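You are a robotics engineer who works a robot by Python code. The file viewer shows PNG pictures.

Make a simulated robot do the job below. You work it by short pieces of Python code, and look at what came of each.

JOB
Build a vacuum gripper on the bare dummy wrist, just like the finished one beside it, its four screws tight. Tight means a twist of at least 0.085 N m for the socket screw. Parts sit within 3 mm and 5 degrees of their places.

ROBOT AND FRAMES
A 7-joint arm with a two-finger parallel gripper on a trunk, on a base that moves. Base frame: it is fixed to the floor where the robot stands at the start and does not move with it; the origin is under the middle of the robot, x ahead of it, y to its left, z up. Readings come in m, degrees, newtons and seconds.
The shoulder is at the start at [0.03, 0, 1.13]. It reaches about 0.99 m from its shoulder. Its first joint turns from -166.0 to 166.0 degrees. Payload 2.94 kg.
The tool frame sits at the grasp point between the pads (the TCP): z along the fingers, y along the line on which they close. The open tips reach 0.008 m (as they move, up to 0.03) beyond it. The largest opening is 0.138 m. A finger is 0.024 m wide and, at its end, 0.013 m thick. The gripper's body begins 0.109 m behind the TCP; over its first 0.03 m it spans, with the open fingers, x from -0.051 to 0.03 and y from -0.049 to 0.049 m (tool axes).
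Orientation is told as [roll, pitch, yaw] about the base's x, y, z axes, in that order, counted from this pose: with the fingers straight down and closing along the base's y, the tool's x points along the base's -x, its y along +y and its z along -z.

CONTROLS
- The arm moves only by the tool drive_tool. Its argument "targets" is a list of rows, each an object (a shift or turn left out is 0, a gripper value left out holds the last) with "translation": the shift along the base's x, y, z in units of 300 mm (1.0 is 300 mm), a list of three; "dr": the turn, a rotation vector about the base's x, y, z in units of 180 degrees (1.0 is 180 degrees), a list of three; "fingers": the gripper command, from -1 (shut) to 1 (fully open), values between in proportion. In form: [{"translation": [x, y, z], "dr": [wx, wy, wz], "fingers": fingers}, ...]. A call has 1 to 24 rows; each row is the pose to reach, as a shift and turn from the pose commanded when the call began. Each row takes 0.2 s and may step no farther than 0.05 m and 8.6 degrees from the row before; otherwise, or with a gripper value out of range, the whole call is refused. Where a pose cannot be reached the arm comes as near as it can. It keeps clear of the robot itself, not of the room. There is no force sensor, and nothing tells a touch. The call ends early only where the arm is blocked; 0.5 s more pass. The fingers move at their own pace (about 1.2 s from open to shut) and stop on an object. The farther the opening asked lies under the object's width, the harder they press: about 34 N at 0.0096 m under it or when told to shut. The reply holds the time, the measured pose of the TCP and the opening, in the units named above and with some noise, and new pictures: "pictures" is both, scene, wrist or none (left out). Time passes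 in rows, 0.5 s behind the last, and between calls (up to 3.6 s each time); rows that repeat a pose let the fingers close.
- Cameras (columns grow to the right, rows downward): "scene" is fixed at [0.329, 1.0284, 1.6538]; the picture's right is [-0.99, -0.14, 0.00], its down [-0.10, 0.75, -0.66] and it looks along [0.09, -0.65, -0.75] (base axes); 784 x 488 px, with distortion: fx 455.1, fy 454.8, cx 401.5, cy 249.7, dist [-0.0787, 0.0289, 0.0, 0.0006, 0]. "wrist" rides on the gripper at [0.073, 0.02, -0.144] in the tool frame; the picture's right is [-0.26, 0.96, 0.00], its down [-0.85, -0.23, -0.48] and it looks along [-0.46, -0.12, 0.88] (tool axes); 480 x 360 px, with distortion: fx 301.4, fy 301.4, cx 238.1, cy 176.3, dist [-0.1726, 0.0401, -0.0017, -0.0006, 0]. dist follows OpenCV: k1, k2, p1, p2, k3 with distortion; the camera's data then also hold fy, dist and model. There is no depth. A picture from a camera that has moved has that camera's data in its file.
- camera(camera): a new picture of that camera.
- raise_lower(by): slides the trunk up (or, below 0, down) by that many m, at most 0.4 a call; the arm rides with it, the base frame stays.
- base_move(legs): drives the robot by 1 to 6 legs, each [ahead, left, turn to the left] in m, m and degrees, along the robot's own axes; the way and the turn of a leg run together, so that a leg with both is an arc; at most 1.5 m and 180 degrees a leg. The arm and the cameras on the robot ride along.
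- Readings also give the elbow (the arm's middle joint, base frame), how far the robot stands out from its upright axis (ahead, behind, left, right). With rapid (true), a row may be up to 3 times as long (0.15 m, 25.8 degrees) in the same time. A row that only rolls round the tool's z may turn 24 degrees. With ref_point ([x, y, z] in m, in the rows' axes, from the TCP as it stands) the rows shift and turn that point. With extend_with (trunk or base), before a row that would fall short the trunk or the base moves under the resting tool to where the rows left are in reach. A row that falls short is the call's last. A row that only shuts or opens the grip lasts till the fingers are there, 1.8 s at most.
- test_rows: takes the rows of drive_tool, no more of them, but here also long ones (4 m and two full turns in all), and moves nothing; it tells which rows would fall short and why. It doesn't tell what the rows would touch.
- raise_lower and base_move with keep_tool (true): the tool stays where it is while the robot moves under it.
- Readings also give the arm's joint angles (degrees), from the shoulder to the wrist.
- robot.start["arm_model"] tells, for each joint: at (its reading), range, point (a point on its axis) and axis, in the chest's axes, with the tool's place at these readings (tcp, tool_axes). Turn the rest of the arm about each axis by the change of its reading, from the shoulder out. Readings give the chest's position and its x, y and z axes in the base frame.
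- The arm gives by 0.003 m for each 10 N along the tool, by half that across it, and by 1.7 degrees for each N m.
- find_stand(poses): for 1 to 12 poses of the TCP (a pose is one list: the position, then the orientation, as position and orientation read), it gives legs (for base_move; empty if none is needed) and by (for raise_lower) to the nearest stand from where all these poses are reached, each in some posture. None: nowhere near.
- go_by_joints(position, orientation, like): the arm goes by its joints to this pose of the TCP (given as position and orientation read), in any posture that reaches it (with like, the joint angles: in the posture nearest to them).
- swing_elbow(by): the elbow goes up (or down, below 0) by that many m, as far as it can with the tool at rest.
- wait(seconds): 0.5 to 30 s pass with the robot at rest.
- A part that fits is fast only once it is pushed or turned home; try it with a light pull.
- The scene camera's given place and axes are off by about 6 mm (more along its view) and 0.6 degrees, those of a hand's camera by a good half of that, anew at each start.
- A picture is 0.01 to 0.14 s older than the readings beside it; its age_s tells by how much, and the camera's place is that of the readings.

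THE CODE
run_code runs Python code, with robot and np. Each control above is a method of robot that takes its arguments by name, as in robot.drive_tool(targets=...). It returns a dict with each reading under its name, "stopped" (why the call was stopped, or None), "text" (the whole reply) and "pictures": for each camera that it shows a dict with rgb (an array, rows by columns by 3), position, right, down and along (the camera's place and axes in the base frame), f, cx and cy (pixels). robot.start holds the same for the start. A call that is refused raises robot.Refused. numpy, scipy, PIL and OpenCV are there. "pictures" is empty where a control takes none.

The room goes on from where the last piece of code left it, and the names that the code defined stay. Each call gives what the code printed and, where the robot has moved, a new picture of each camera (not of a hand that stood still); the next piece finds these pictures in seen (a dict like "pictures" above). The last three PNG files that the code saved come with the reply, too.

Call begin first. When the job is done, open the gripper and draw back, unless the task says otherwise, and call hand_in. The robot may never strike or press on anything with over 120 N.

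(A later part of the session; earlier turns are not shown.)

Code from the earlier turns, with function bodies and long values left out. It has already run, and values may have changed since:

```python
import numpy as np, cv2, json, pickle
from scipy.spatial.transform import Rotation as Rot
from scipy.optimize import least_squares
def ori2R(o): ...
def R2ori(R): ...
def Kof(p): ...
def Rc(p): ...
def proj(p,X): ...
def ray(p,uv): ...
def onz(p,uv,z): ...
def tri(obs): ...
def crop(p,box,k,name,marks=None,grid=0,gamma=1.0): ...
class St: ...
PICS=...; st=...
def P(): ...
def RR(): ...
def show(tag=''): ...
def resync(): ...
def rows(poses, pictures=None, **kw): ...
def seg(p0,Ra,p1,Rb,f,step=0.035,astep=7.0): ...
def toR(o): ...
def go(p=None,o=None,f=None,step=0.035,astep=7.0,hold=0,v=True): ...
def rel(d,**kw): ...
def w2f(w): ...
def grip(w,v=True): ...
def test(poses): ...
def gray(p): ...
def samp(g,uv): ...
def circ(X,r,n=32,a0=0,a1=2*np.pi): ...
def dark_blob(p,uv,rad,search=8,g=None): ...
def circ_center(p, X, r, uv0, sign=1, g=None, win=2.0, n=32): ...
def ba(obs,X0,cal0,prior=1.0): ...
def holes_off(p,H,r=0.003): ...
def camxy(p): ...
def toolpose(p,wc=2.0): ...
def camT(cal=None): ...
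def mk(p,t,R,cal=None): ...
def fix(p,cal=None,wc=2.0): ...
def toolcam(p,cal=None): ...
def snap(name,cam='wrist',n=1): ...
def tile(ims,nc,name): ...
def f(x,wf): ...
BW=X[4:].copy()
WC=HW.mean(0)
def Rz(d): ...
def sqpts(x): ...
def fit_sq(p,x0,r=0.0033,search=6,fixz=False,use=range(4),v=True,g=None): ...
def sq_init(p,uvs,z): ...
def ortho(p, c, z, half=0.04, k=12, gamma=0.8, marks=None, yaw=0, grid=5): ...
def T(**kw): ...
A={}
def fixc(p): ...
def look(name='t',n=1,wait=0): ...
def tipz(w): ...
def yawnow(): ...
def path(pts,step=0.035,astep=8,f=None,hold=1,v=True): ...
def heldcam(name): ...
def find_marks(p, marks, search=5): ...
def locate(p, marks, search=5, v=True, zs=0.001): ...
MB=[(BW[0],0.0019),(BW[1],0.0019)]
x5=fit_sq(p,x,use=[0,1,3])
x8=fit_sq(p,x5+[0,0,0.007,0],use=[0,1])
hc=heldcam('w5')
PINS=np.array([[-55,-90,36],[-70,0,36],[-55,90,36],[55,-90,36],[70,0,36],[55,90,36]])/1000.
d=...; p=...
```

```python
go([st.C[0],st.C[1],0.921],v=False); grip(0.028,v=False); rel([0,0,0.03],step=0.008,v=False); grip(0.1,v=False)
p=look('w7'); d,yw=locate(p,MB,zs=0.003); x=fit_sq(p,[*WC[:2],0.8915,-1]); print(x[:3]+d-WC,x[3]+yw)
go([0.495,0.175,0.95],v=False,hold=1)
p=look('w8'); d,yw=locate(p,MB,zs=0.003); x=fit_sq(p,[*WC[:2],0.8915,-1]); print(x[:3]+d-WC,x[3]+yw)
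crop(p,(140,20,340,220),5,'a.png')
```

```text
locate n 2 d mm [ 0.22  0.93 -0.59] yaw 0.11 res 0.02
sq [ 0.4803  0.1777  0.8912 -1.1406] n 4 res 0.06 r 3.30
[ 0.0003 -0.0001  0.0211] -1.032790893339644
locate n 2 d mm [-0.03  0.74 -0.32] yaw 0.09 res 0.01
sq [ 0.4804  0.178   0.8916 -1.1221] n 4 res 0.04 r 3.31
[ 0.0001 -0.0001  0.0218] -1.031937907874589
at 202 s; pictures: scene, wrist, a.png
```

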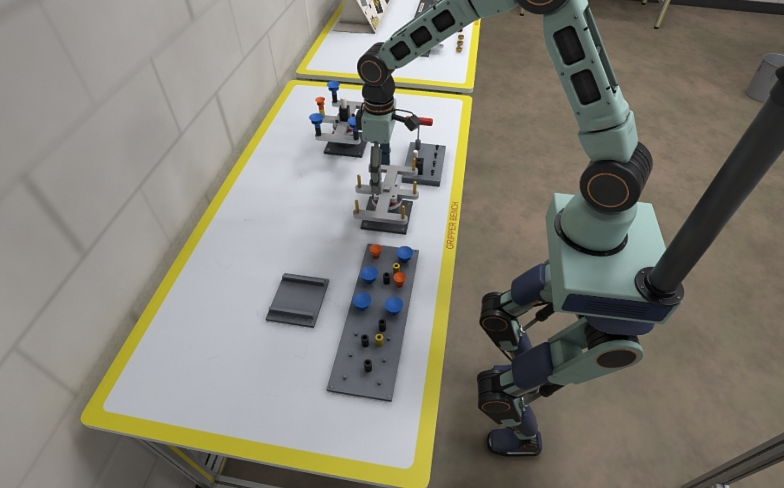

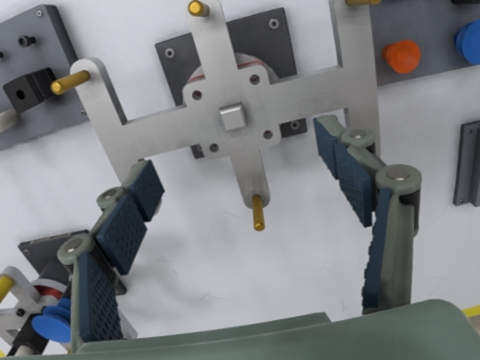

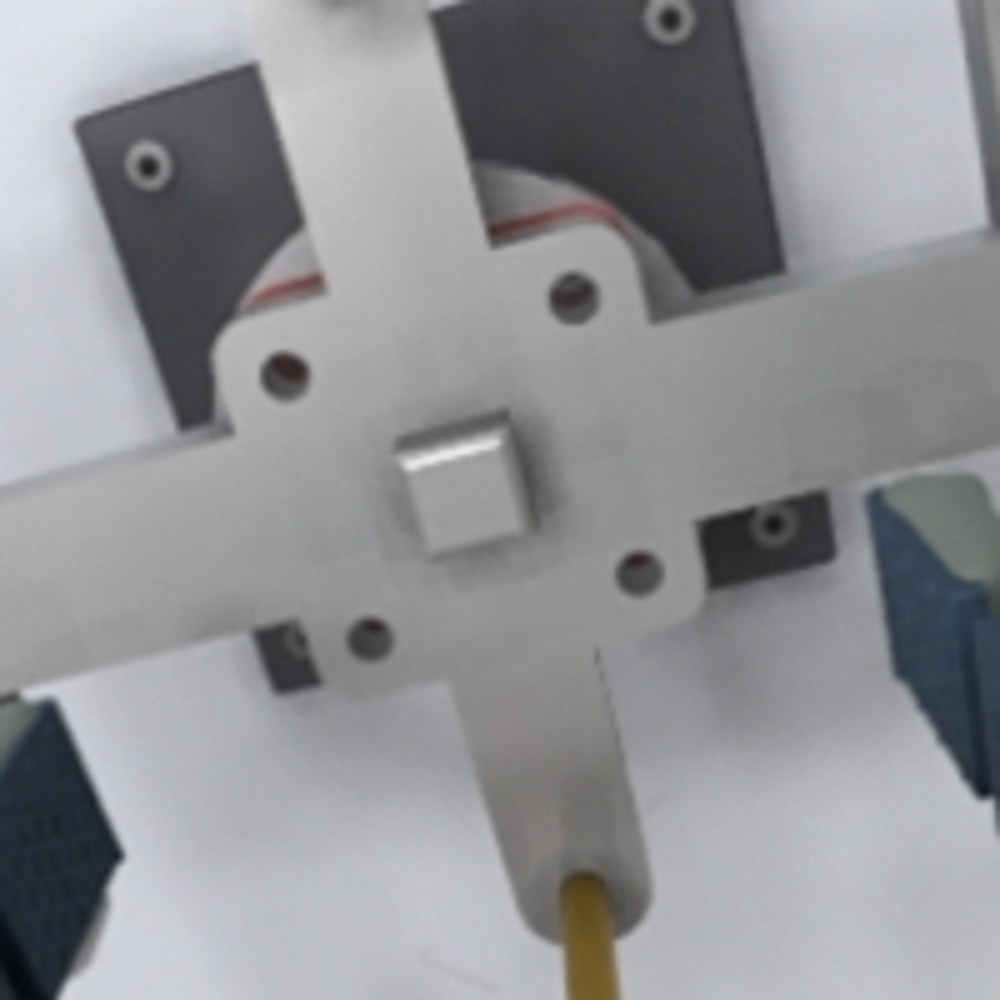

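```python
FC0=np.array([WC[0]+0.0001,WC[1]-0.0001,0.8914]); FYAW=-1.03
print('handle',T(st1=(189.5,153),st2=(233,238)),T(st1=(210,213.5),st2=(311,238.5)))
path([([0.48,0.17,0.99],-1),([0.378,0.02,0.99],-1)],f=w2f(0.022))
go([0.3768,0.0155,0.90],-1,step=0.02,hold=1); p=look('sc0',n=2)
go([0.3768,0.0155,0.872],-1,step=0.01,hold=1); p=look('sc1',n=3)
crop(fixc('sc0'),(100,60,340,240),5,'a.png',grid=20,gamma=0.7)
crop(p,(200,100,270,170),14,'b.png',grid=10,gamma=0.6)
```

```text
handle (array([ 0.3969, -0.0959,  0.9297]), np.float64(0.2)) (array([ 0.4665, -0.1002,  0.925 ]), np.float64(1.4))
path pos [0.3774, 0.0202, 0.9891] ori [0.3, -0.5, -1.1] open 0.0219 err mm [-0.6  0.2 -0.9] deg [ 0.3 -0.5 -0.1] q [47.7, 23.0, 7.5, 104.7, -3.1, 52.4, -37.8] chest 1.1302 
go pos [0.3761, 0.016, 0.8997] ori [0.1, -0.2, -1.3] open 0.0219 err mm [-0.7  0.5 -0.3] deg [ 0.1 -0.2 -0.3] q [46.8, 32.1, 6.0, 107.8, -4.6, 40.3, -37.0] chest 1.1302 
go pos [0.3753, 0.0144, 0.8714] ori [0.1, -0.2, -1.2] open 0.0219 err mm [-1.5 -1.1 -0.6] deg [ 0.1 -0.2 -0.2] q [46.4, 35.3, 5.6, 108.3, -5.0, 36.6, -36.7] chest 1.1302
at 206 s; pictures: scene, wrist, a.png, b.png
```

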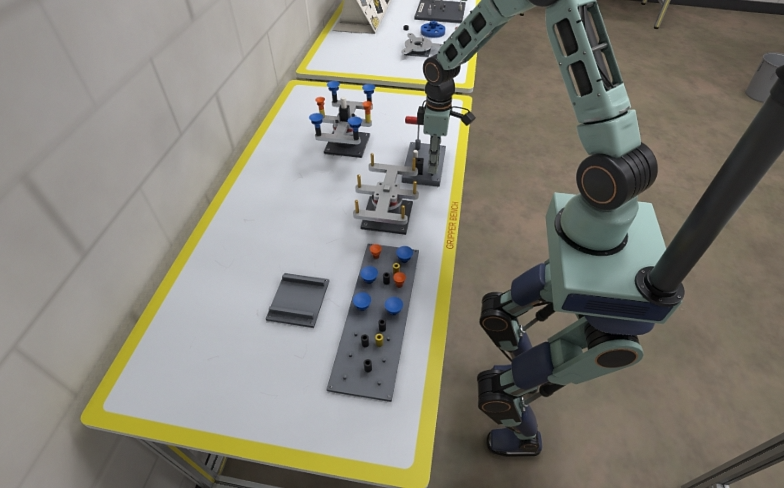

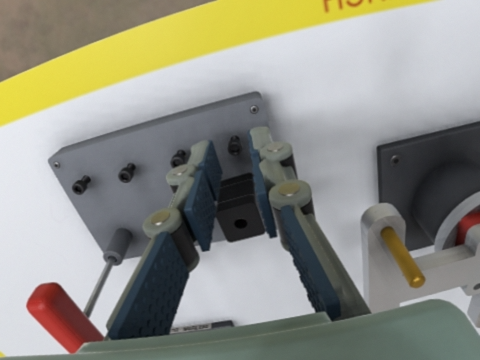

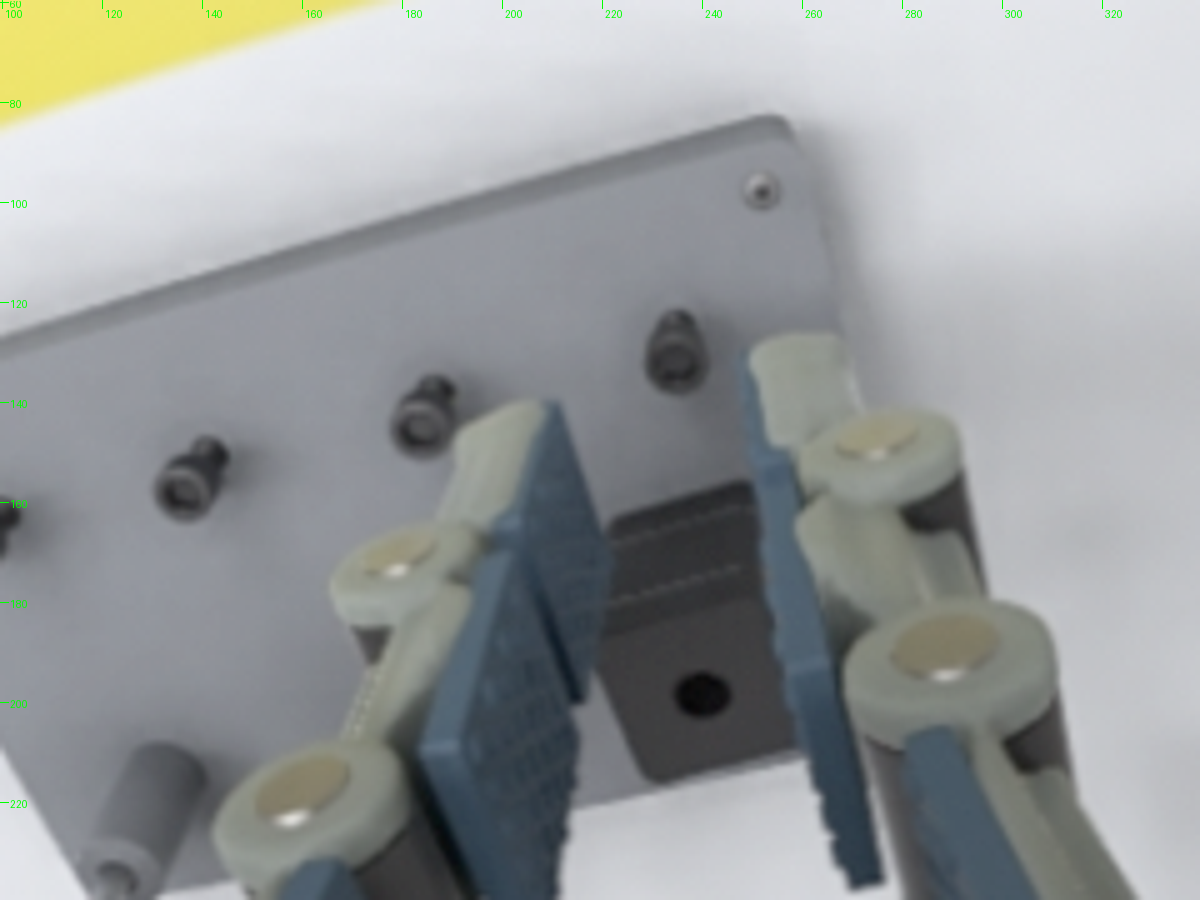

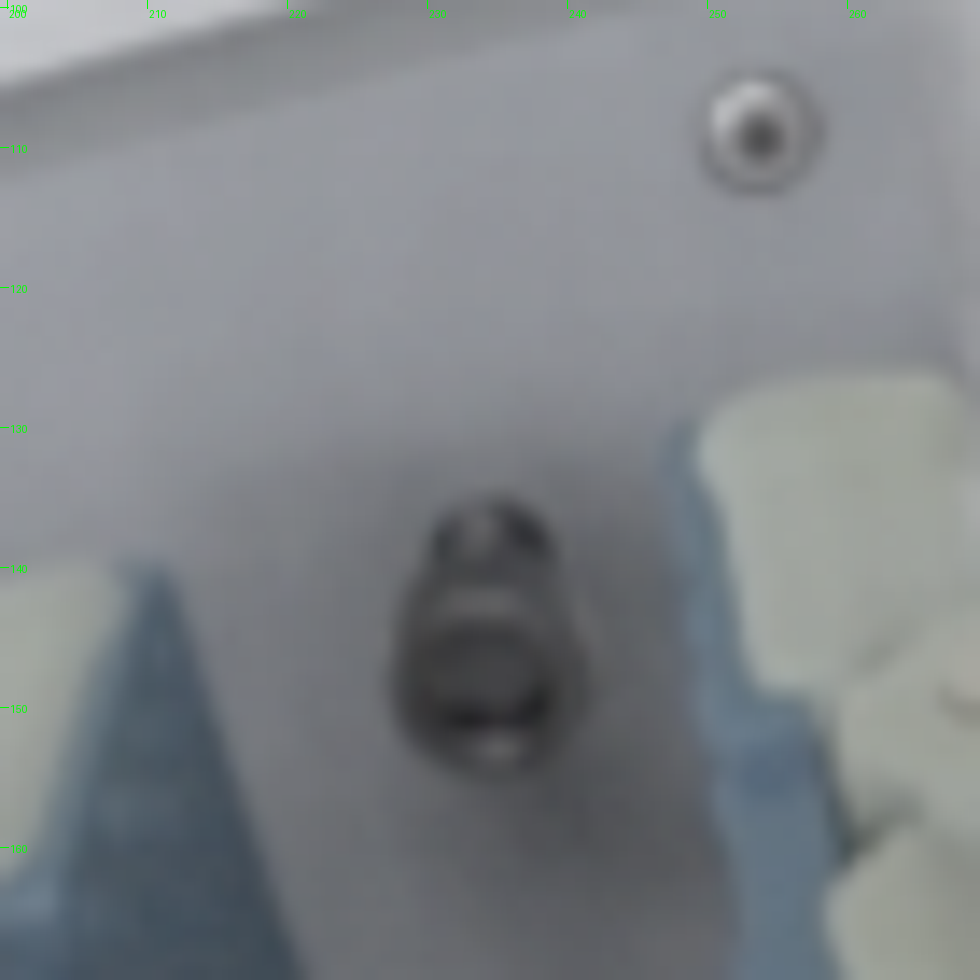

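```python
print(T(sc0=(234.6,131.8),sc1=(234.3,148.5),st2=(212.7,84),st3=(226.2,128)))
print(T(sc0=(251.5,97.3),sc1=(253.6,109),st2=(194.6,64.5),st3=(202.7,103.4)))
print(T(sc0=(183.7,145),st2=(213.3,122.3),st3=(230.3,171.5)),T(sc0=(136.2,158),st2=(214,157.3),st3=(233.8,209.7)))
p=fixc('sc1'); S=onz(p,(234.3,148.5),0.8315)[0]; print(S)
tile([ortho(fixc('sc1'),S,0.8315,0.01,30,grid=2,gamma=0.6),ortho(fixc('sc0'),S,0.8315,0.01,30,grid=2,gamma=0.6)],2,'a.png')
```

```text
(array([0.377 , 0.0156, 0.8335]), np.float64(1.3))
(array([0.3588, 0.0338, 0.8204]), np.float64(0.9))
(array([ 0.3761, -0.0239,  0.8332]), np.float64(1.2)) (array([ 0.3753, -0.0636,  0.8341]), np.float64(1.2))
[0.3793 0.0147 0.8315]
at 206 s; pictures: a.png
```

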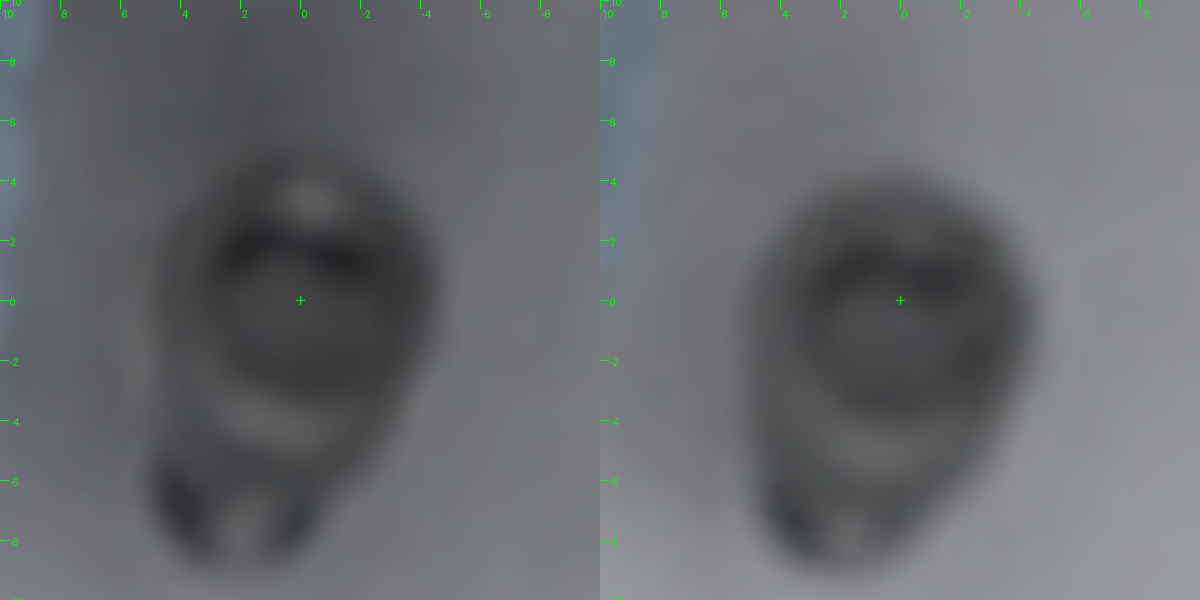

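```python
src8=r'''
def bundle(obs,sig=0.0005,px=0.3,sigs={},v=True):
    # obs: {point:{pic:uv}}
    pts=list(obs); ns=sorted(set(n for o in obs.values() for n in o)); F={n:fix(n) for n in ns}
    X0=np.array([tri([(F[n],np.array(u)) for n,u in obs[k].items()])[0] for k in pts])
    def f(x):
        X=x[:3*len(pts)].reshape(-1,3); D=x[3*len(pts):].reshape(-1,6)
        G={n:mk(F[n],F[n]['t']+D[i,:3],Rot.from_rotvec(D[i,3:]).as_matrix()@F[n]['Rt']) for i,n in enumerate(ns)}
        r=[(proj(G[n],X[j])[0]-u)/px for j,k in enumerate(pts) for n,u in obs[k].items()]
        return np.concatenate(r+[D[i,:3]/sigs.get(n,sig) for i,n in enumerate(ns)]+[D[:,3:].ravel()/0.002])
    s=least_squares(f,np.r_[X0.ravel(),np.zeros(6*len(ns))],x_scale=0.001,loss='soft_l1',f_scale=2)
    X=s.x[:3*len(pts)].reshape(-1,3); D=s.x[3*len(pts):].reshape(-1,6); m=2*sum(len(o) for o in obs.values())
    if v:
        for k,x in zip(pts,X): print(k,x.round(4))
        for n,d in zip(ns,D): print(n,(d[:3]*1000).round(1),np.degrees(d[3:]).round(2))
        print('res',np.std(s.fun[:m])*px,np.abs(s.fun[:m]).max()*px)
    return dict(zip(pts,X))
'''
open('h8.py','w').write(src8); exec(src8)
O={'b0':dict(sc0=(251.5,97.3),sc1=(253.6,109),st2=(194.6,64.5),st3=(202.7,103.4),st1=(305.5,54.5)),
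'b1':dict(st1=(170.7,88),st2=(201.2,195.5),st3=(221.5,248)),
'b2':dict(st1=(317,133.5),st2=(290.3,66),st3=(320.2,96.2)),
'b3':dict(st2=(279.3,196),st3=(311.3,242.6)),
'ej':dict(st1=(298,120.5),st2=(254.8,98.5),st3=(281.7,145.7),sc0=(240,198.3),sc1=(240.7,223.7)),
's1':dict(st1=(293.7,76),sc0=(234.6,131.8),sc1=(234.3,148.5),st2=(212.7,84),st3=(226.2,128)),
's2':dict(st1=(258.2,84.5),sc0=(183.7,145),st2=(213.3,122.3),st3=(230.3,171.5)),
's3':dict(st1=(222.8,93),sc0=(136.2,158),st2=(214,157.3),st3=(233.8,209.7)),
's4':dict(st1=(188.5,101.7),st2=(215,189),st3=(237,242.3)),
'sil':dict(st1=(252.3,141.8),st2=(268.3,147.8),st3=(299.5,197.8)),
'tube':dict(st2=(266,192.5),st3=(298,246),st1=(206,152.5))}
for n in ['st1','st2','st3','sc0','sc1']:
    q=fix(n); uv,dr,sd=circ_center(q,A['ej'][0],0.004,O['ej'][n]); print(n,uv,dr,sd); O['ej'][n]=uv
SB=bundle(O,sigs={'st1':0.002})
```

```text
st1 [298.4722 120.9414] 0.06926294039571916 0.071162805098475
st2 [255.4026  98.9372] 0.3124249827430859 0.08963583861843548
st3 [282.291  146.0603] 0.20911991864451754 0.07638776876992534
sc0 [240.0264 198.5903] 0.03968869964682864 0.12280848790831113
sc1 [240.3119 223.2975] -0.008331639783961968 0.17354949752199852
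b0 [0.3588 0.0338 0.8209]
b1 [ 0.3563 -0.1216  0.8209]
b2 [0.4552 0.0318 0.8195]
b3 [ 0.4521 -0.1219  0.8222]
ej [0.4181 0.0075 0.8594]
s1 [0.377  0.0154 0.8335]
s2 [ 0.3762 -0.0243  0.833 ]
s3 [ 0.3754 -0.0642  0.8336]
s4 [ 0.3747 -0.1043  0.8333]
sil [ 0.4332 -0.0458  0.8496]
tube [ 0.4328 -0.1003  0.8491]
sc0 [ 0.   0.3 -0.3] [ 0.09 -0.01 -0.08]
sc1 [-0.3  0.7  0. ] [ 0.02  0.   -0.01]
st1 [ 0.1  0.4 -0.1] [-0.01 -0.01  0.03]
st2 [ 0.3 -0.5  0.2] [-0.07 -0.05 -0.  ]
st3 [-0.1 -0.5 -0. ] [-0.09  0.05  0.07]
res 0.1903451104961962 0.6068014919812442
at 206 s; pictures: none, as the robot has not moved
```

```python
S=onz(fixc('sc1'),(234.3,148.5),0.8335)[0]; print(S)
go([S[0],S[1],0.8567],step=0.005,hold=1); p=look('sc2')
grip(0.0); p=look('sc3')
rel([0,0,0.04],step=0.004,hold=1); p=look('sc4',n=2)
tile([crop(PICS[n],(205,115,265,180),8,None,grid=10,gamma=0.6) for n in ['sc2','sc3','sc4']],3,'a.png')
```

```text
[0.3785 0.015  0.8335]
go pos [0.3782, 0.0161, 0.8558] ori [0.1, -0.2, -1.3] open 0.0219 err mm [-0.3  1.1 -0.9] deg [ 0.1 -0.2 -0.3] q [46.1, 37.3, 5.3, 107.9, -5.3, 34.8, -36.4] chest 1.1302 
grip pos [0.3783, 0.0164, 0.8559] ori [0.1, -0.2, -1.3] open 0.01 err mm [-0.2  1.4 -0.8] deg [ 0.1 -0.2 -0.3] q [46.1, 37.3, 5.3, 107.9, -5.3, 34.9, -36.4] chest 1.1302 
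go pos [0.3778, 0.0153, 0.8967] ori [0.1, -0.2, -1.3] open 0.01 err mm [-0.7  0.3  0. ] deg [ 0.1 -0.2 -0.3] q [46.6, 32.6, 5.8, 107.4, -4.5, 40.1, -37.1] chest 1.1302
at 211 s; pictures: scene, wrist, a.png
```

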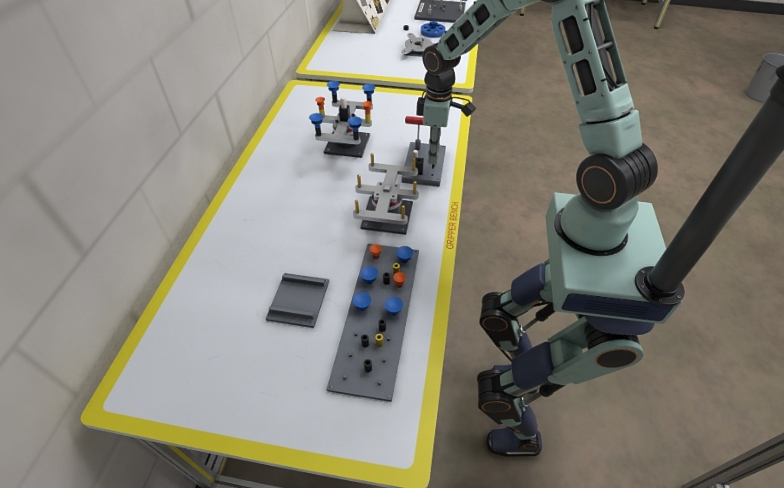

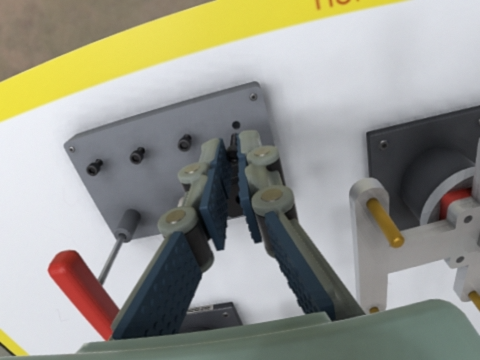

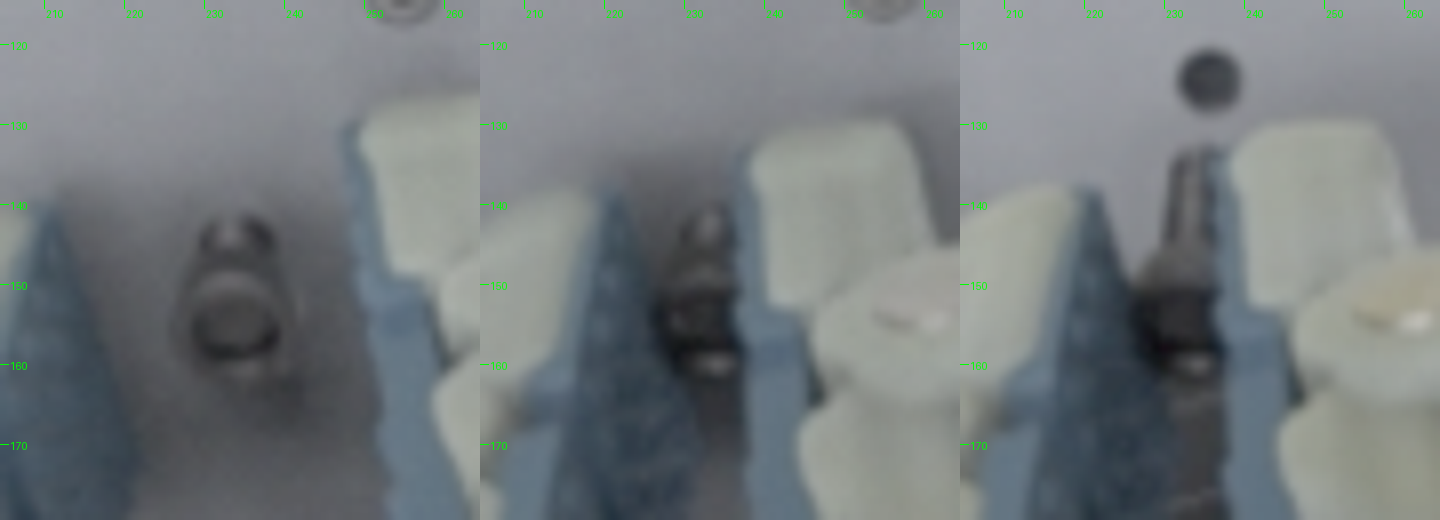

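```python
hc=heldcam('sc4')
print('head before grip',onz(hc,(233.7,154.8),-0.0228),'after',onz(hc,(232.3,155),-0.0228))
for z in [-0.050,-0.052,-0.054,-0.056,-0.058]:
    E=proj(hc,circ([0,0,z],0.003)); print(z,E[:,1].min().round(1),E[:,0].min().round(1),proj(hc,[0,0,z]))
q=fixc('sc4'); uv,dr,sd=circ_center(q,[0.377,0.0154,0.8195],0.0032,(235.5,124.5)); print(uv,dr,sd,onz(q,uv,0.8195))
uv,dr,sd=circ_center(q,SB['b0'],0.0012,dark_blob(q,proj(q,SB['b0'])[0],1.8,4),win=1.2); print(uv,onz(q,uv,0.8209))
crop(hc,(215,118,255,168),20,'a.png',grid=5,gamma=0.6,marks=np.vstack([proj(hc,circ([0,0,-0.054],0.003,16)),proj(hc,circ([0,0,-0.0228],0.005,16)),proj(hc,circ([0,0,-0.0288],0.005,16))]))
```

```text
head before grip [[-0.0009  0.0001 -0.0228]] after [[-0.001  -0.0008 -0.0228]]
-0.05 135.5 230.3 [[234.6502 139.5391]]
-0.052 134.4 230.4 [[234.6916 138.4692]]
-0.054 133.4 230.5 [[234.7324 137.4175]]
-0.056 132.4 230.5 [[234.7724 136.3838]]
-0.058 131.4 230.6 [[234.8118 135.3675]]
[235.7291 124.6431] -0.14075427990458525 0.070970097961964 [[0.3773 0.0158 0.8195]]
[252.8682  96.5895] [[0.3596 0.0341 0.8209]]
at 211 s; pictures: a.png
```

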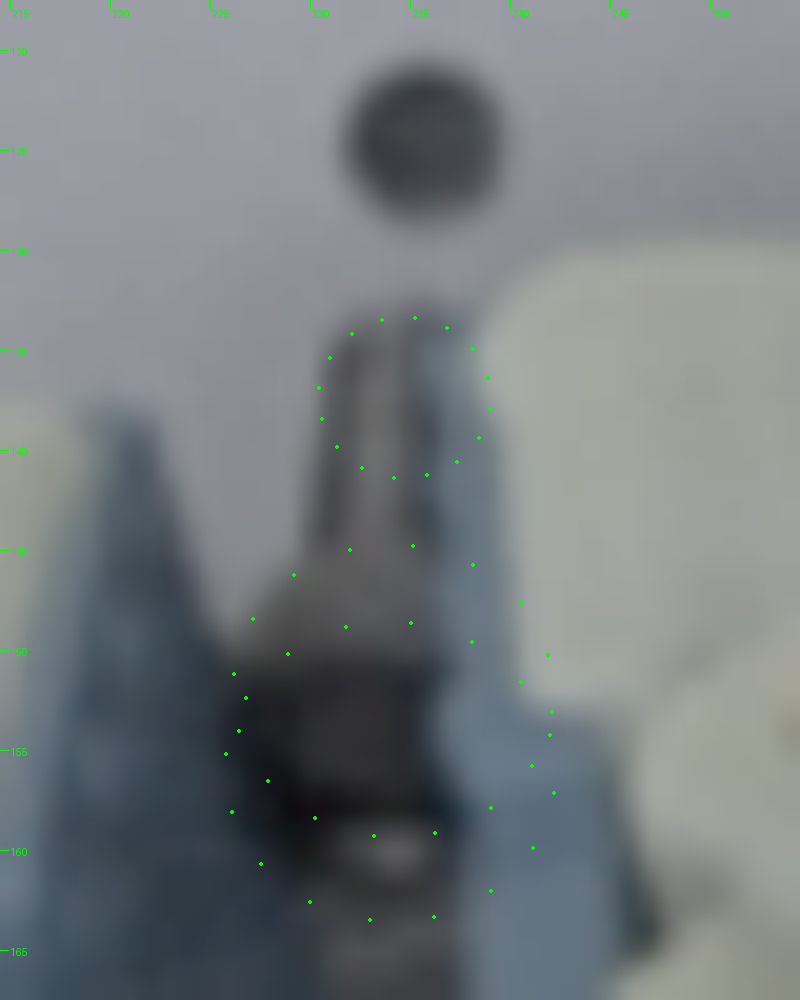

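```python
FH=sqpts([*FC0,FYAW]); print(FH)
MF=[(h,0.0033) for h in FH]; MBall=[(b,0.0019) for b in BW]
def handfor(target,held,yaw): return np.array(target)-Rz(yaw)@np.array(held)
tip=np.array([-0.0008,0,-0.054]); yaw=44
t=handfor(FH[0],tip,yaw)
path([([0.378,0.016,1.0],-1),([t[0],t[1],1.0],yaw)],v=False)
go(t+[0,0,0.014],step=0.012,hold=1)
p=look('h0'); 
O=find_marks(p,MF+MBall); 
for X,uv in O: print(X,(proj(p,X)[0]-uv).round(1))
crop(p,(130,30,350,250),5,'a.png',marks=np.vstack([proj(p,np.vstack([FH,BW])),proj(heldcam('h0'),circ(tip,0.003,16))]))
```

```text
[[0.46   0.1591 0.8914]
 [0.4607 0.1991 0.8914]
 [0.5007 0.1983 0.8914]
 [0.5    0.1584 0.8914]]
go pos [0.4602, 0.16, 0.9582] ori [0.0, 0.1, 43.8] open 0.01 err mm [-0.4  0.4 -1.2] deg [-0.1  0.1 -0.2] q [37.3, 26.6, 19.7, 106.7, -11.5, 48.8, -55.6] chest 1.1298 
[0.4315 0.1318 0.8115] [ 1.5 -0.3]
[0.4332 0.2275 0.8113] [1. 0.]
at 215 s; pictures: scene, wrist, a.png
```

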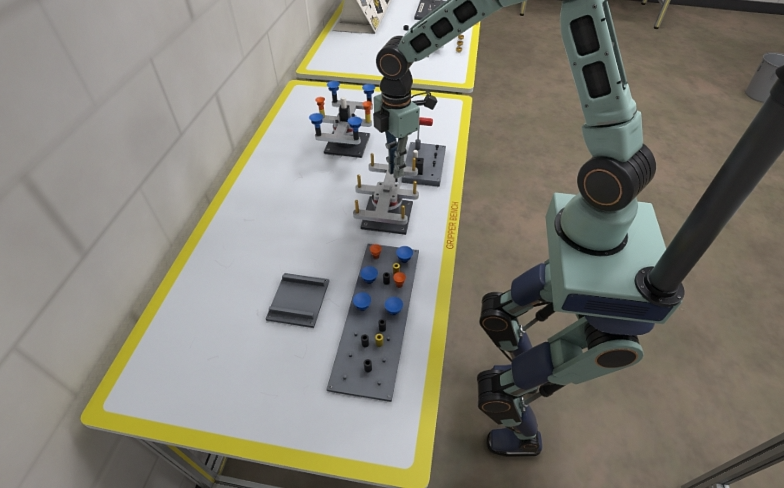

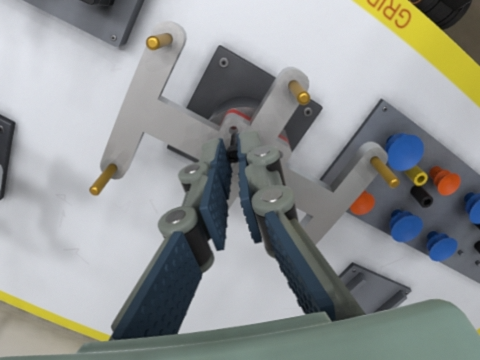

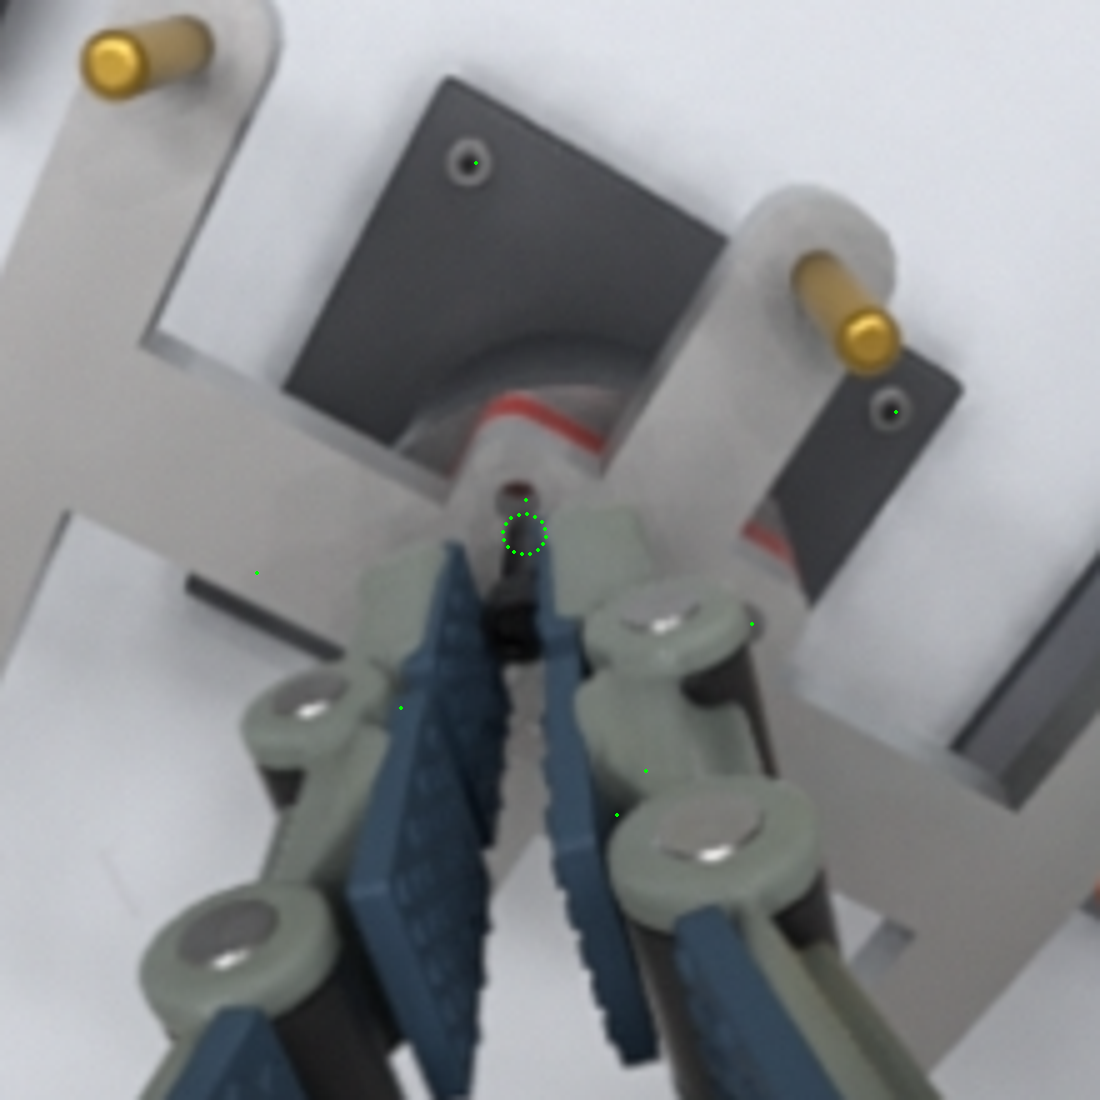

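```python
src9=r'''
def servo(t,dz,marks,name='t',tol=0.00025,n=4,d0=None):
    # bring the true hand to t+[0,0,dz]; returns last offset (true - commanded)
    d=np.zeros(3) if d0 is None else d0
    goal=np.array(t)+[0,0,dz]
    if d0 is not None: go(goal-d,step=0.005,v=False)
    for i in range(n):
        p=look(name); d,_=locate(p,marks,v=False,zs=0.0015); e=st.C+d-goal
        print(' servo err mm',(e*1000).round(2),'n',len(find_marks(p,marks)))
        if np.linalg.norm(e[:2])<tol or i==n-1: break
        go(st.C-e*[0.9,0.9,0.6],v=False)
    return d
def descend(zs,marks,d0,name='t',lim=0.0016,t=None,step=0.002):
    # zs: true hand heights; stops when the hand lags by lim
    for z in zs:
        go([st.C[0],st.C[1],z-d0[2]],step=step,v=False); p=look(name); d,_=locate(p,marks,v=False,zs=0.004)
        e=P()-st.C; tr=st.C+d
        print(' z %.4f true z %.4f lag cam %.1f read %.1f'%(z,tr[2],(d[2]-d0[2])*1000,e[2]*1000),'xy',((tr-t)[:2]*1000).round(2) if t is not None else '',st.r['orientation'],st.r['opening'])
        if d[2]-d0[2]>lim: return True,tr
    return False,tr
'''
open('h9.py','w').write(src9); exec(src9)
d,_=locate(p,MB)
d=servo(t,0.003,MB,'h1',d0=d)
hit,tr=descend(t[2]+np.array([0,-0.002,-0.004]),MB,d,'h2',t=t)
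tile([crop(PICS[n],(205,110,265,175),8,None,grid=10,gamma=0.7) for n in ['h1','h2']],2,'a.png')
```

```text
locate n 2 d mm [-0.74  0.96 -0.32] yaw -0.21 res 0.03
 servo err mm [0.76 0.4  0.19] n 2
 servo err mm [-0.16 -0.58  0.36] n 2
 servo err mm [0.71 0.44 0.15] n 2
 servo err mm [-0.3   0.47 -0.2 ] n 2
 z 0.9454 true z 0.9448 lag cam -0.6 read -1.2 xy [-0.07 -0.65] [0.0, 0.1, 43.8] 0.01
 z 0.9434 true z 0.9433 lag cam -0.1 read -0.6 xy [-0.24 -0.62] [0.0, 0.1, 43.8] 0.01
 z 0.9414 true z 0.9416 lag cam 0.2 read -0.3 xy [-0.12 -0.71] [0.0, 0.1, 43.8] 0.01
at 219 s; pictures: scene, wrist, a.png
```

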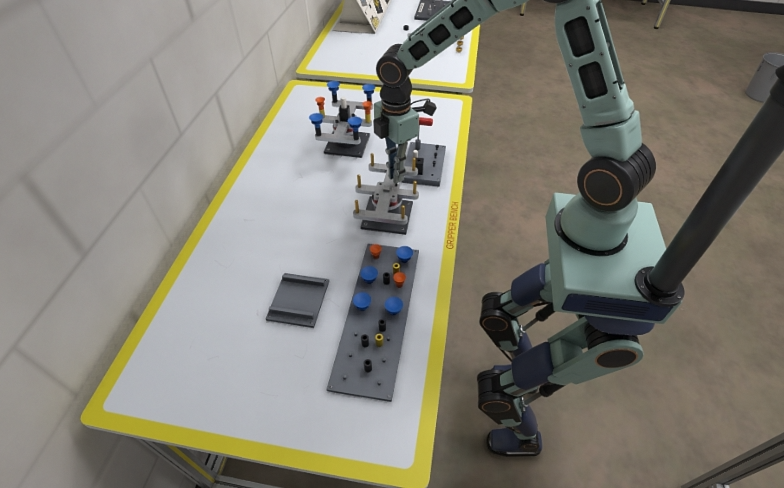

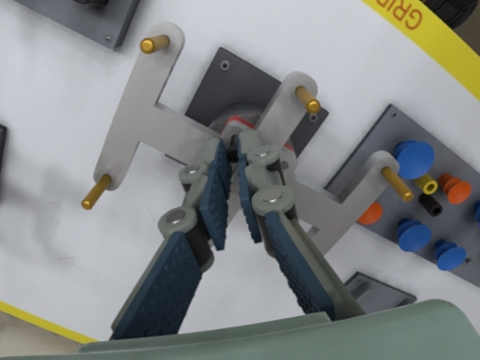

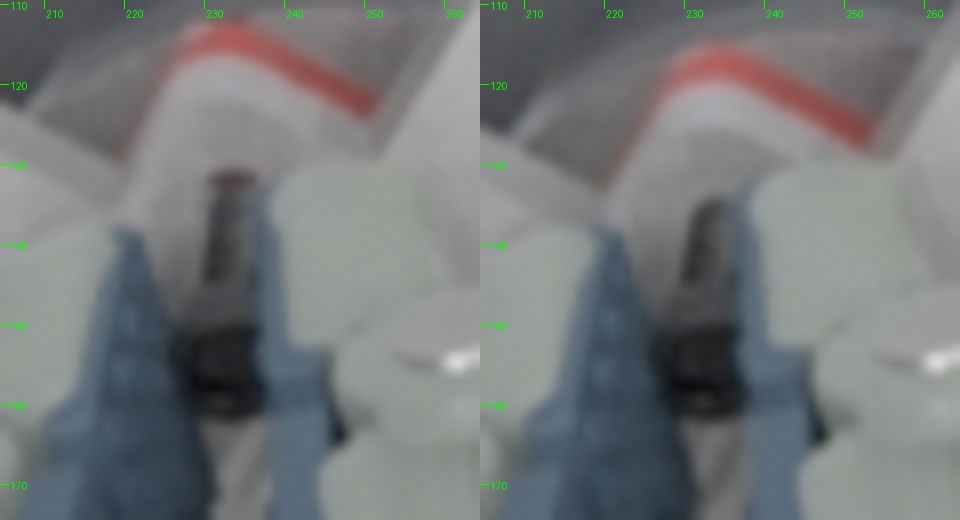

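```python
hit,tr=descend(t[2]+np.array([-0.007,-0.011,-0.014,-0.018,-0.021,-0.023,-0.0245]),MB,d,'h2',t=t)
print(hit,tr-t)
crop(PICS['h2'],(195,100,275,185),10,'a.png',grid=10,gamma=0.7)
```

```text
z 0.9384 true z 0.9383 lag cam -0.1 read 0.9 xy [-0.08 -0.62] [0.0, 0.1, 43.8] 0.01
 z 0.9344 true z 0.9342 lag cam -0.2 read -0.0 xy [-0.23 -0.87] [0.0, 0.1, 43.8] 0.01
 z 0.9314 true z 0.9317 lag cam 0.3 read -0.3 xy [-0.1  -0.53] [0.1, 0.0, 43.8] 0.01
 z 0.9274 true z 0.9276 lag cam 0.2 read 0.4 xy [-0.05 -0.44] [0.0, 0.0, 43.8] 0.01
 z 0.9244 true z 0.9246 lag cam 0.2 read -0.9 xy [-0.18 -0.01] [0.1, 0.1, 43.8] 0.01
 z 0.9224 true z 0.9227 lag cam 0.3 read 1.0 xy [-0.1   0.45] [0.1, 0.0, 43.8] 0.01
 z 0.9209 true z 0.9212 lag cam 0.3 read 2.5 xy [0.09 0.48] [0.1, 0.0, 43.8] 0.01
False [ 0.0001  0.0005 -0.0242]
at 223 s; pictures: scene, wrist, a.png
```

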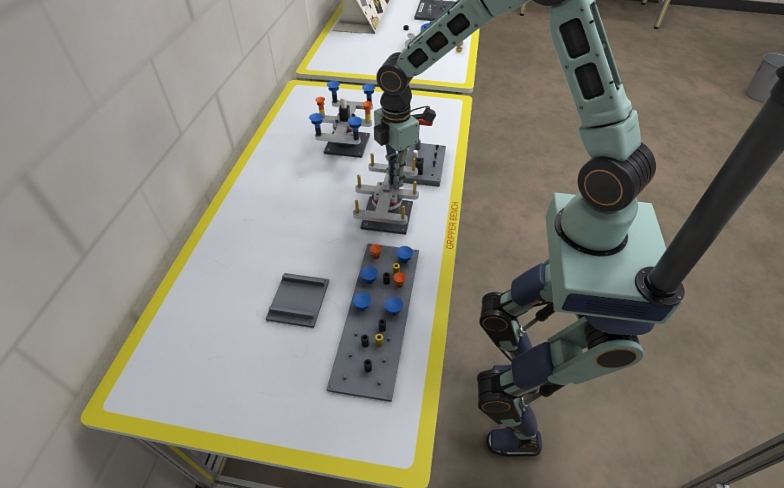

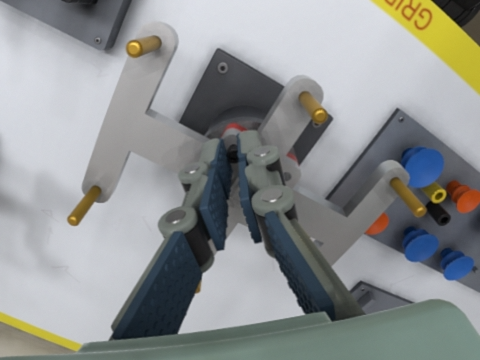

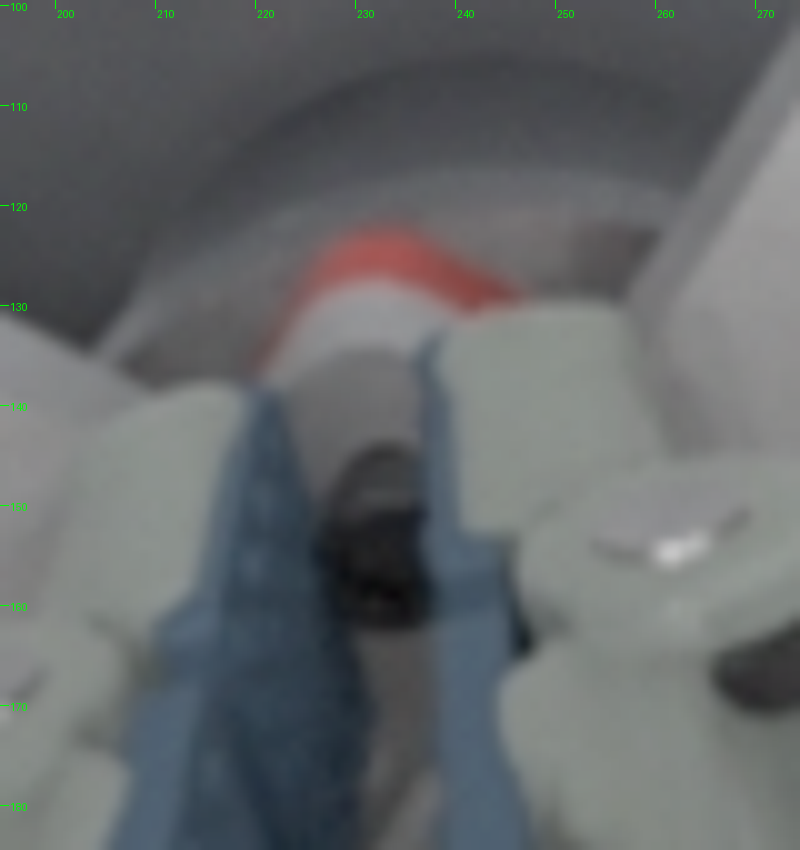

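```python
rel([0,0,0.002],v=False); grip(0.018); rel([0,0,0.025],step=0.006,hold=1)
p=look('h3',n=2)
crop(p,(195,90,285,185),10,'a.png',grid=10,gamma=0.7)
```

```text
grip pos [0.4602, 0.1587, 0.9227] ori [0.1, 0.0, 43.8] open 0.0182 err mm [ 0.1  0.3 -0.3] deg [ 0.1  0.1 -0.2] q [36.4, 30.4, 18.4, 107.7, -13.0, 44.1, -54.6] chest 1.1298 
go pos [0.4605, 0.1587, 0.9479] ori [0.0, 0.0, 43.8] open 0.0182 err mm [ 0.4  0.3 -0.1] deg [ 0.   0.  -0.2] q [37.0, 27.7, 19.2, 107.0, -11.8, 47.4, -55.5] chest 1.1298
at 226 s; pictures: scene, wrist, a.png
```

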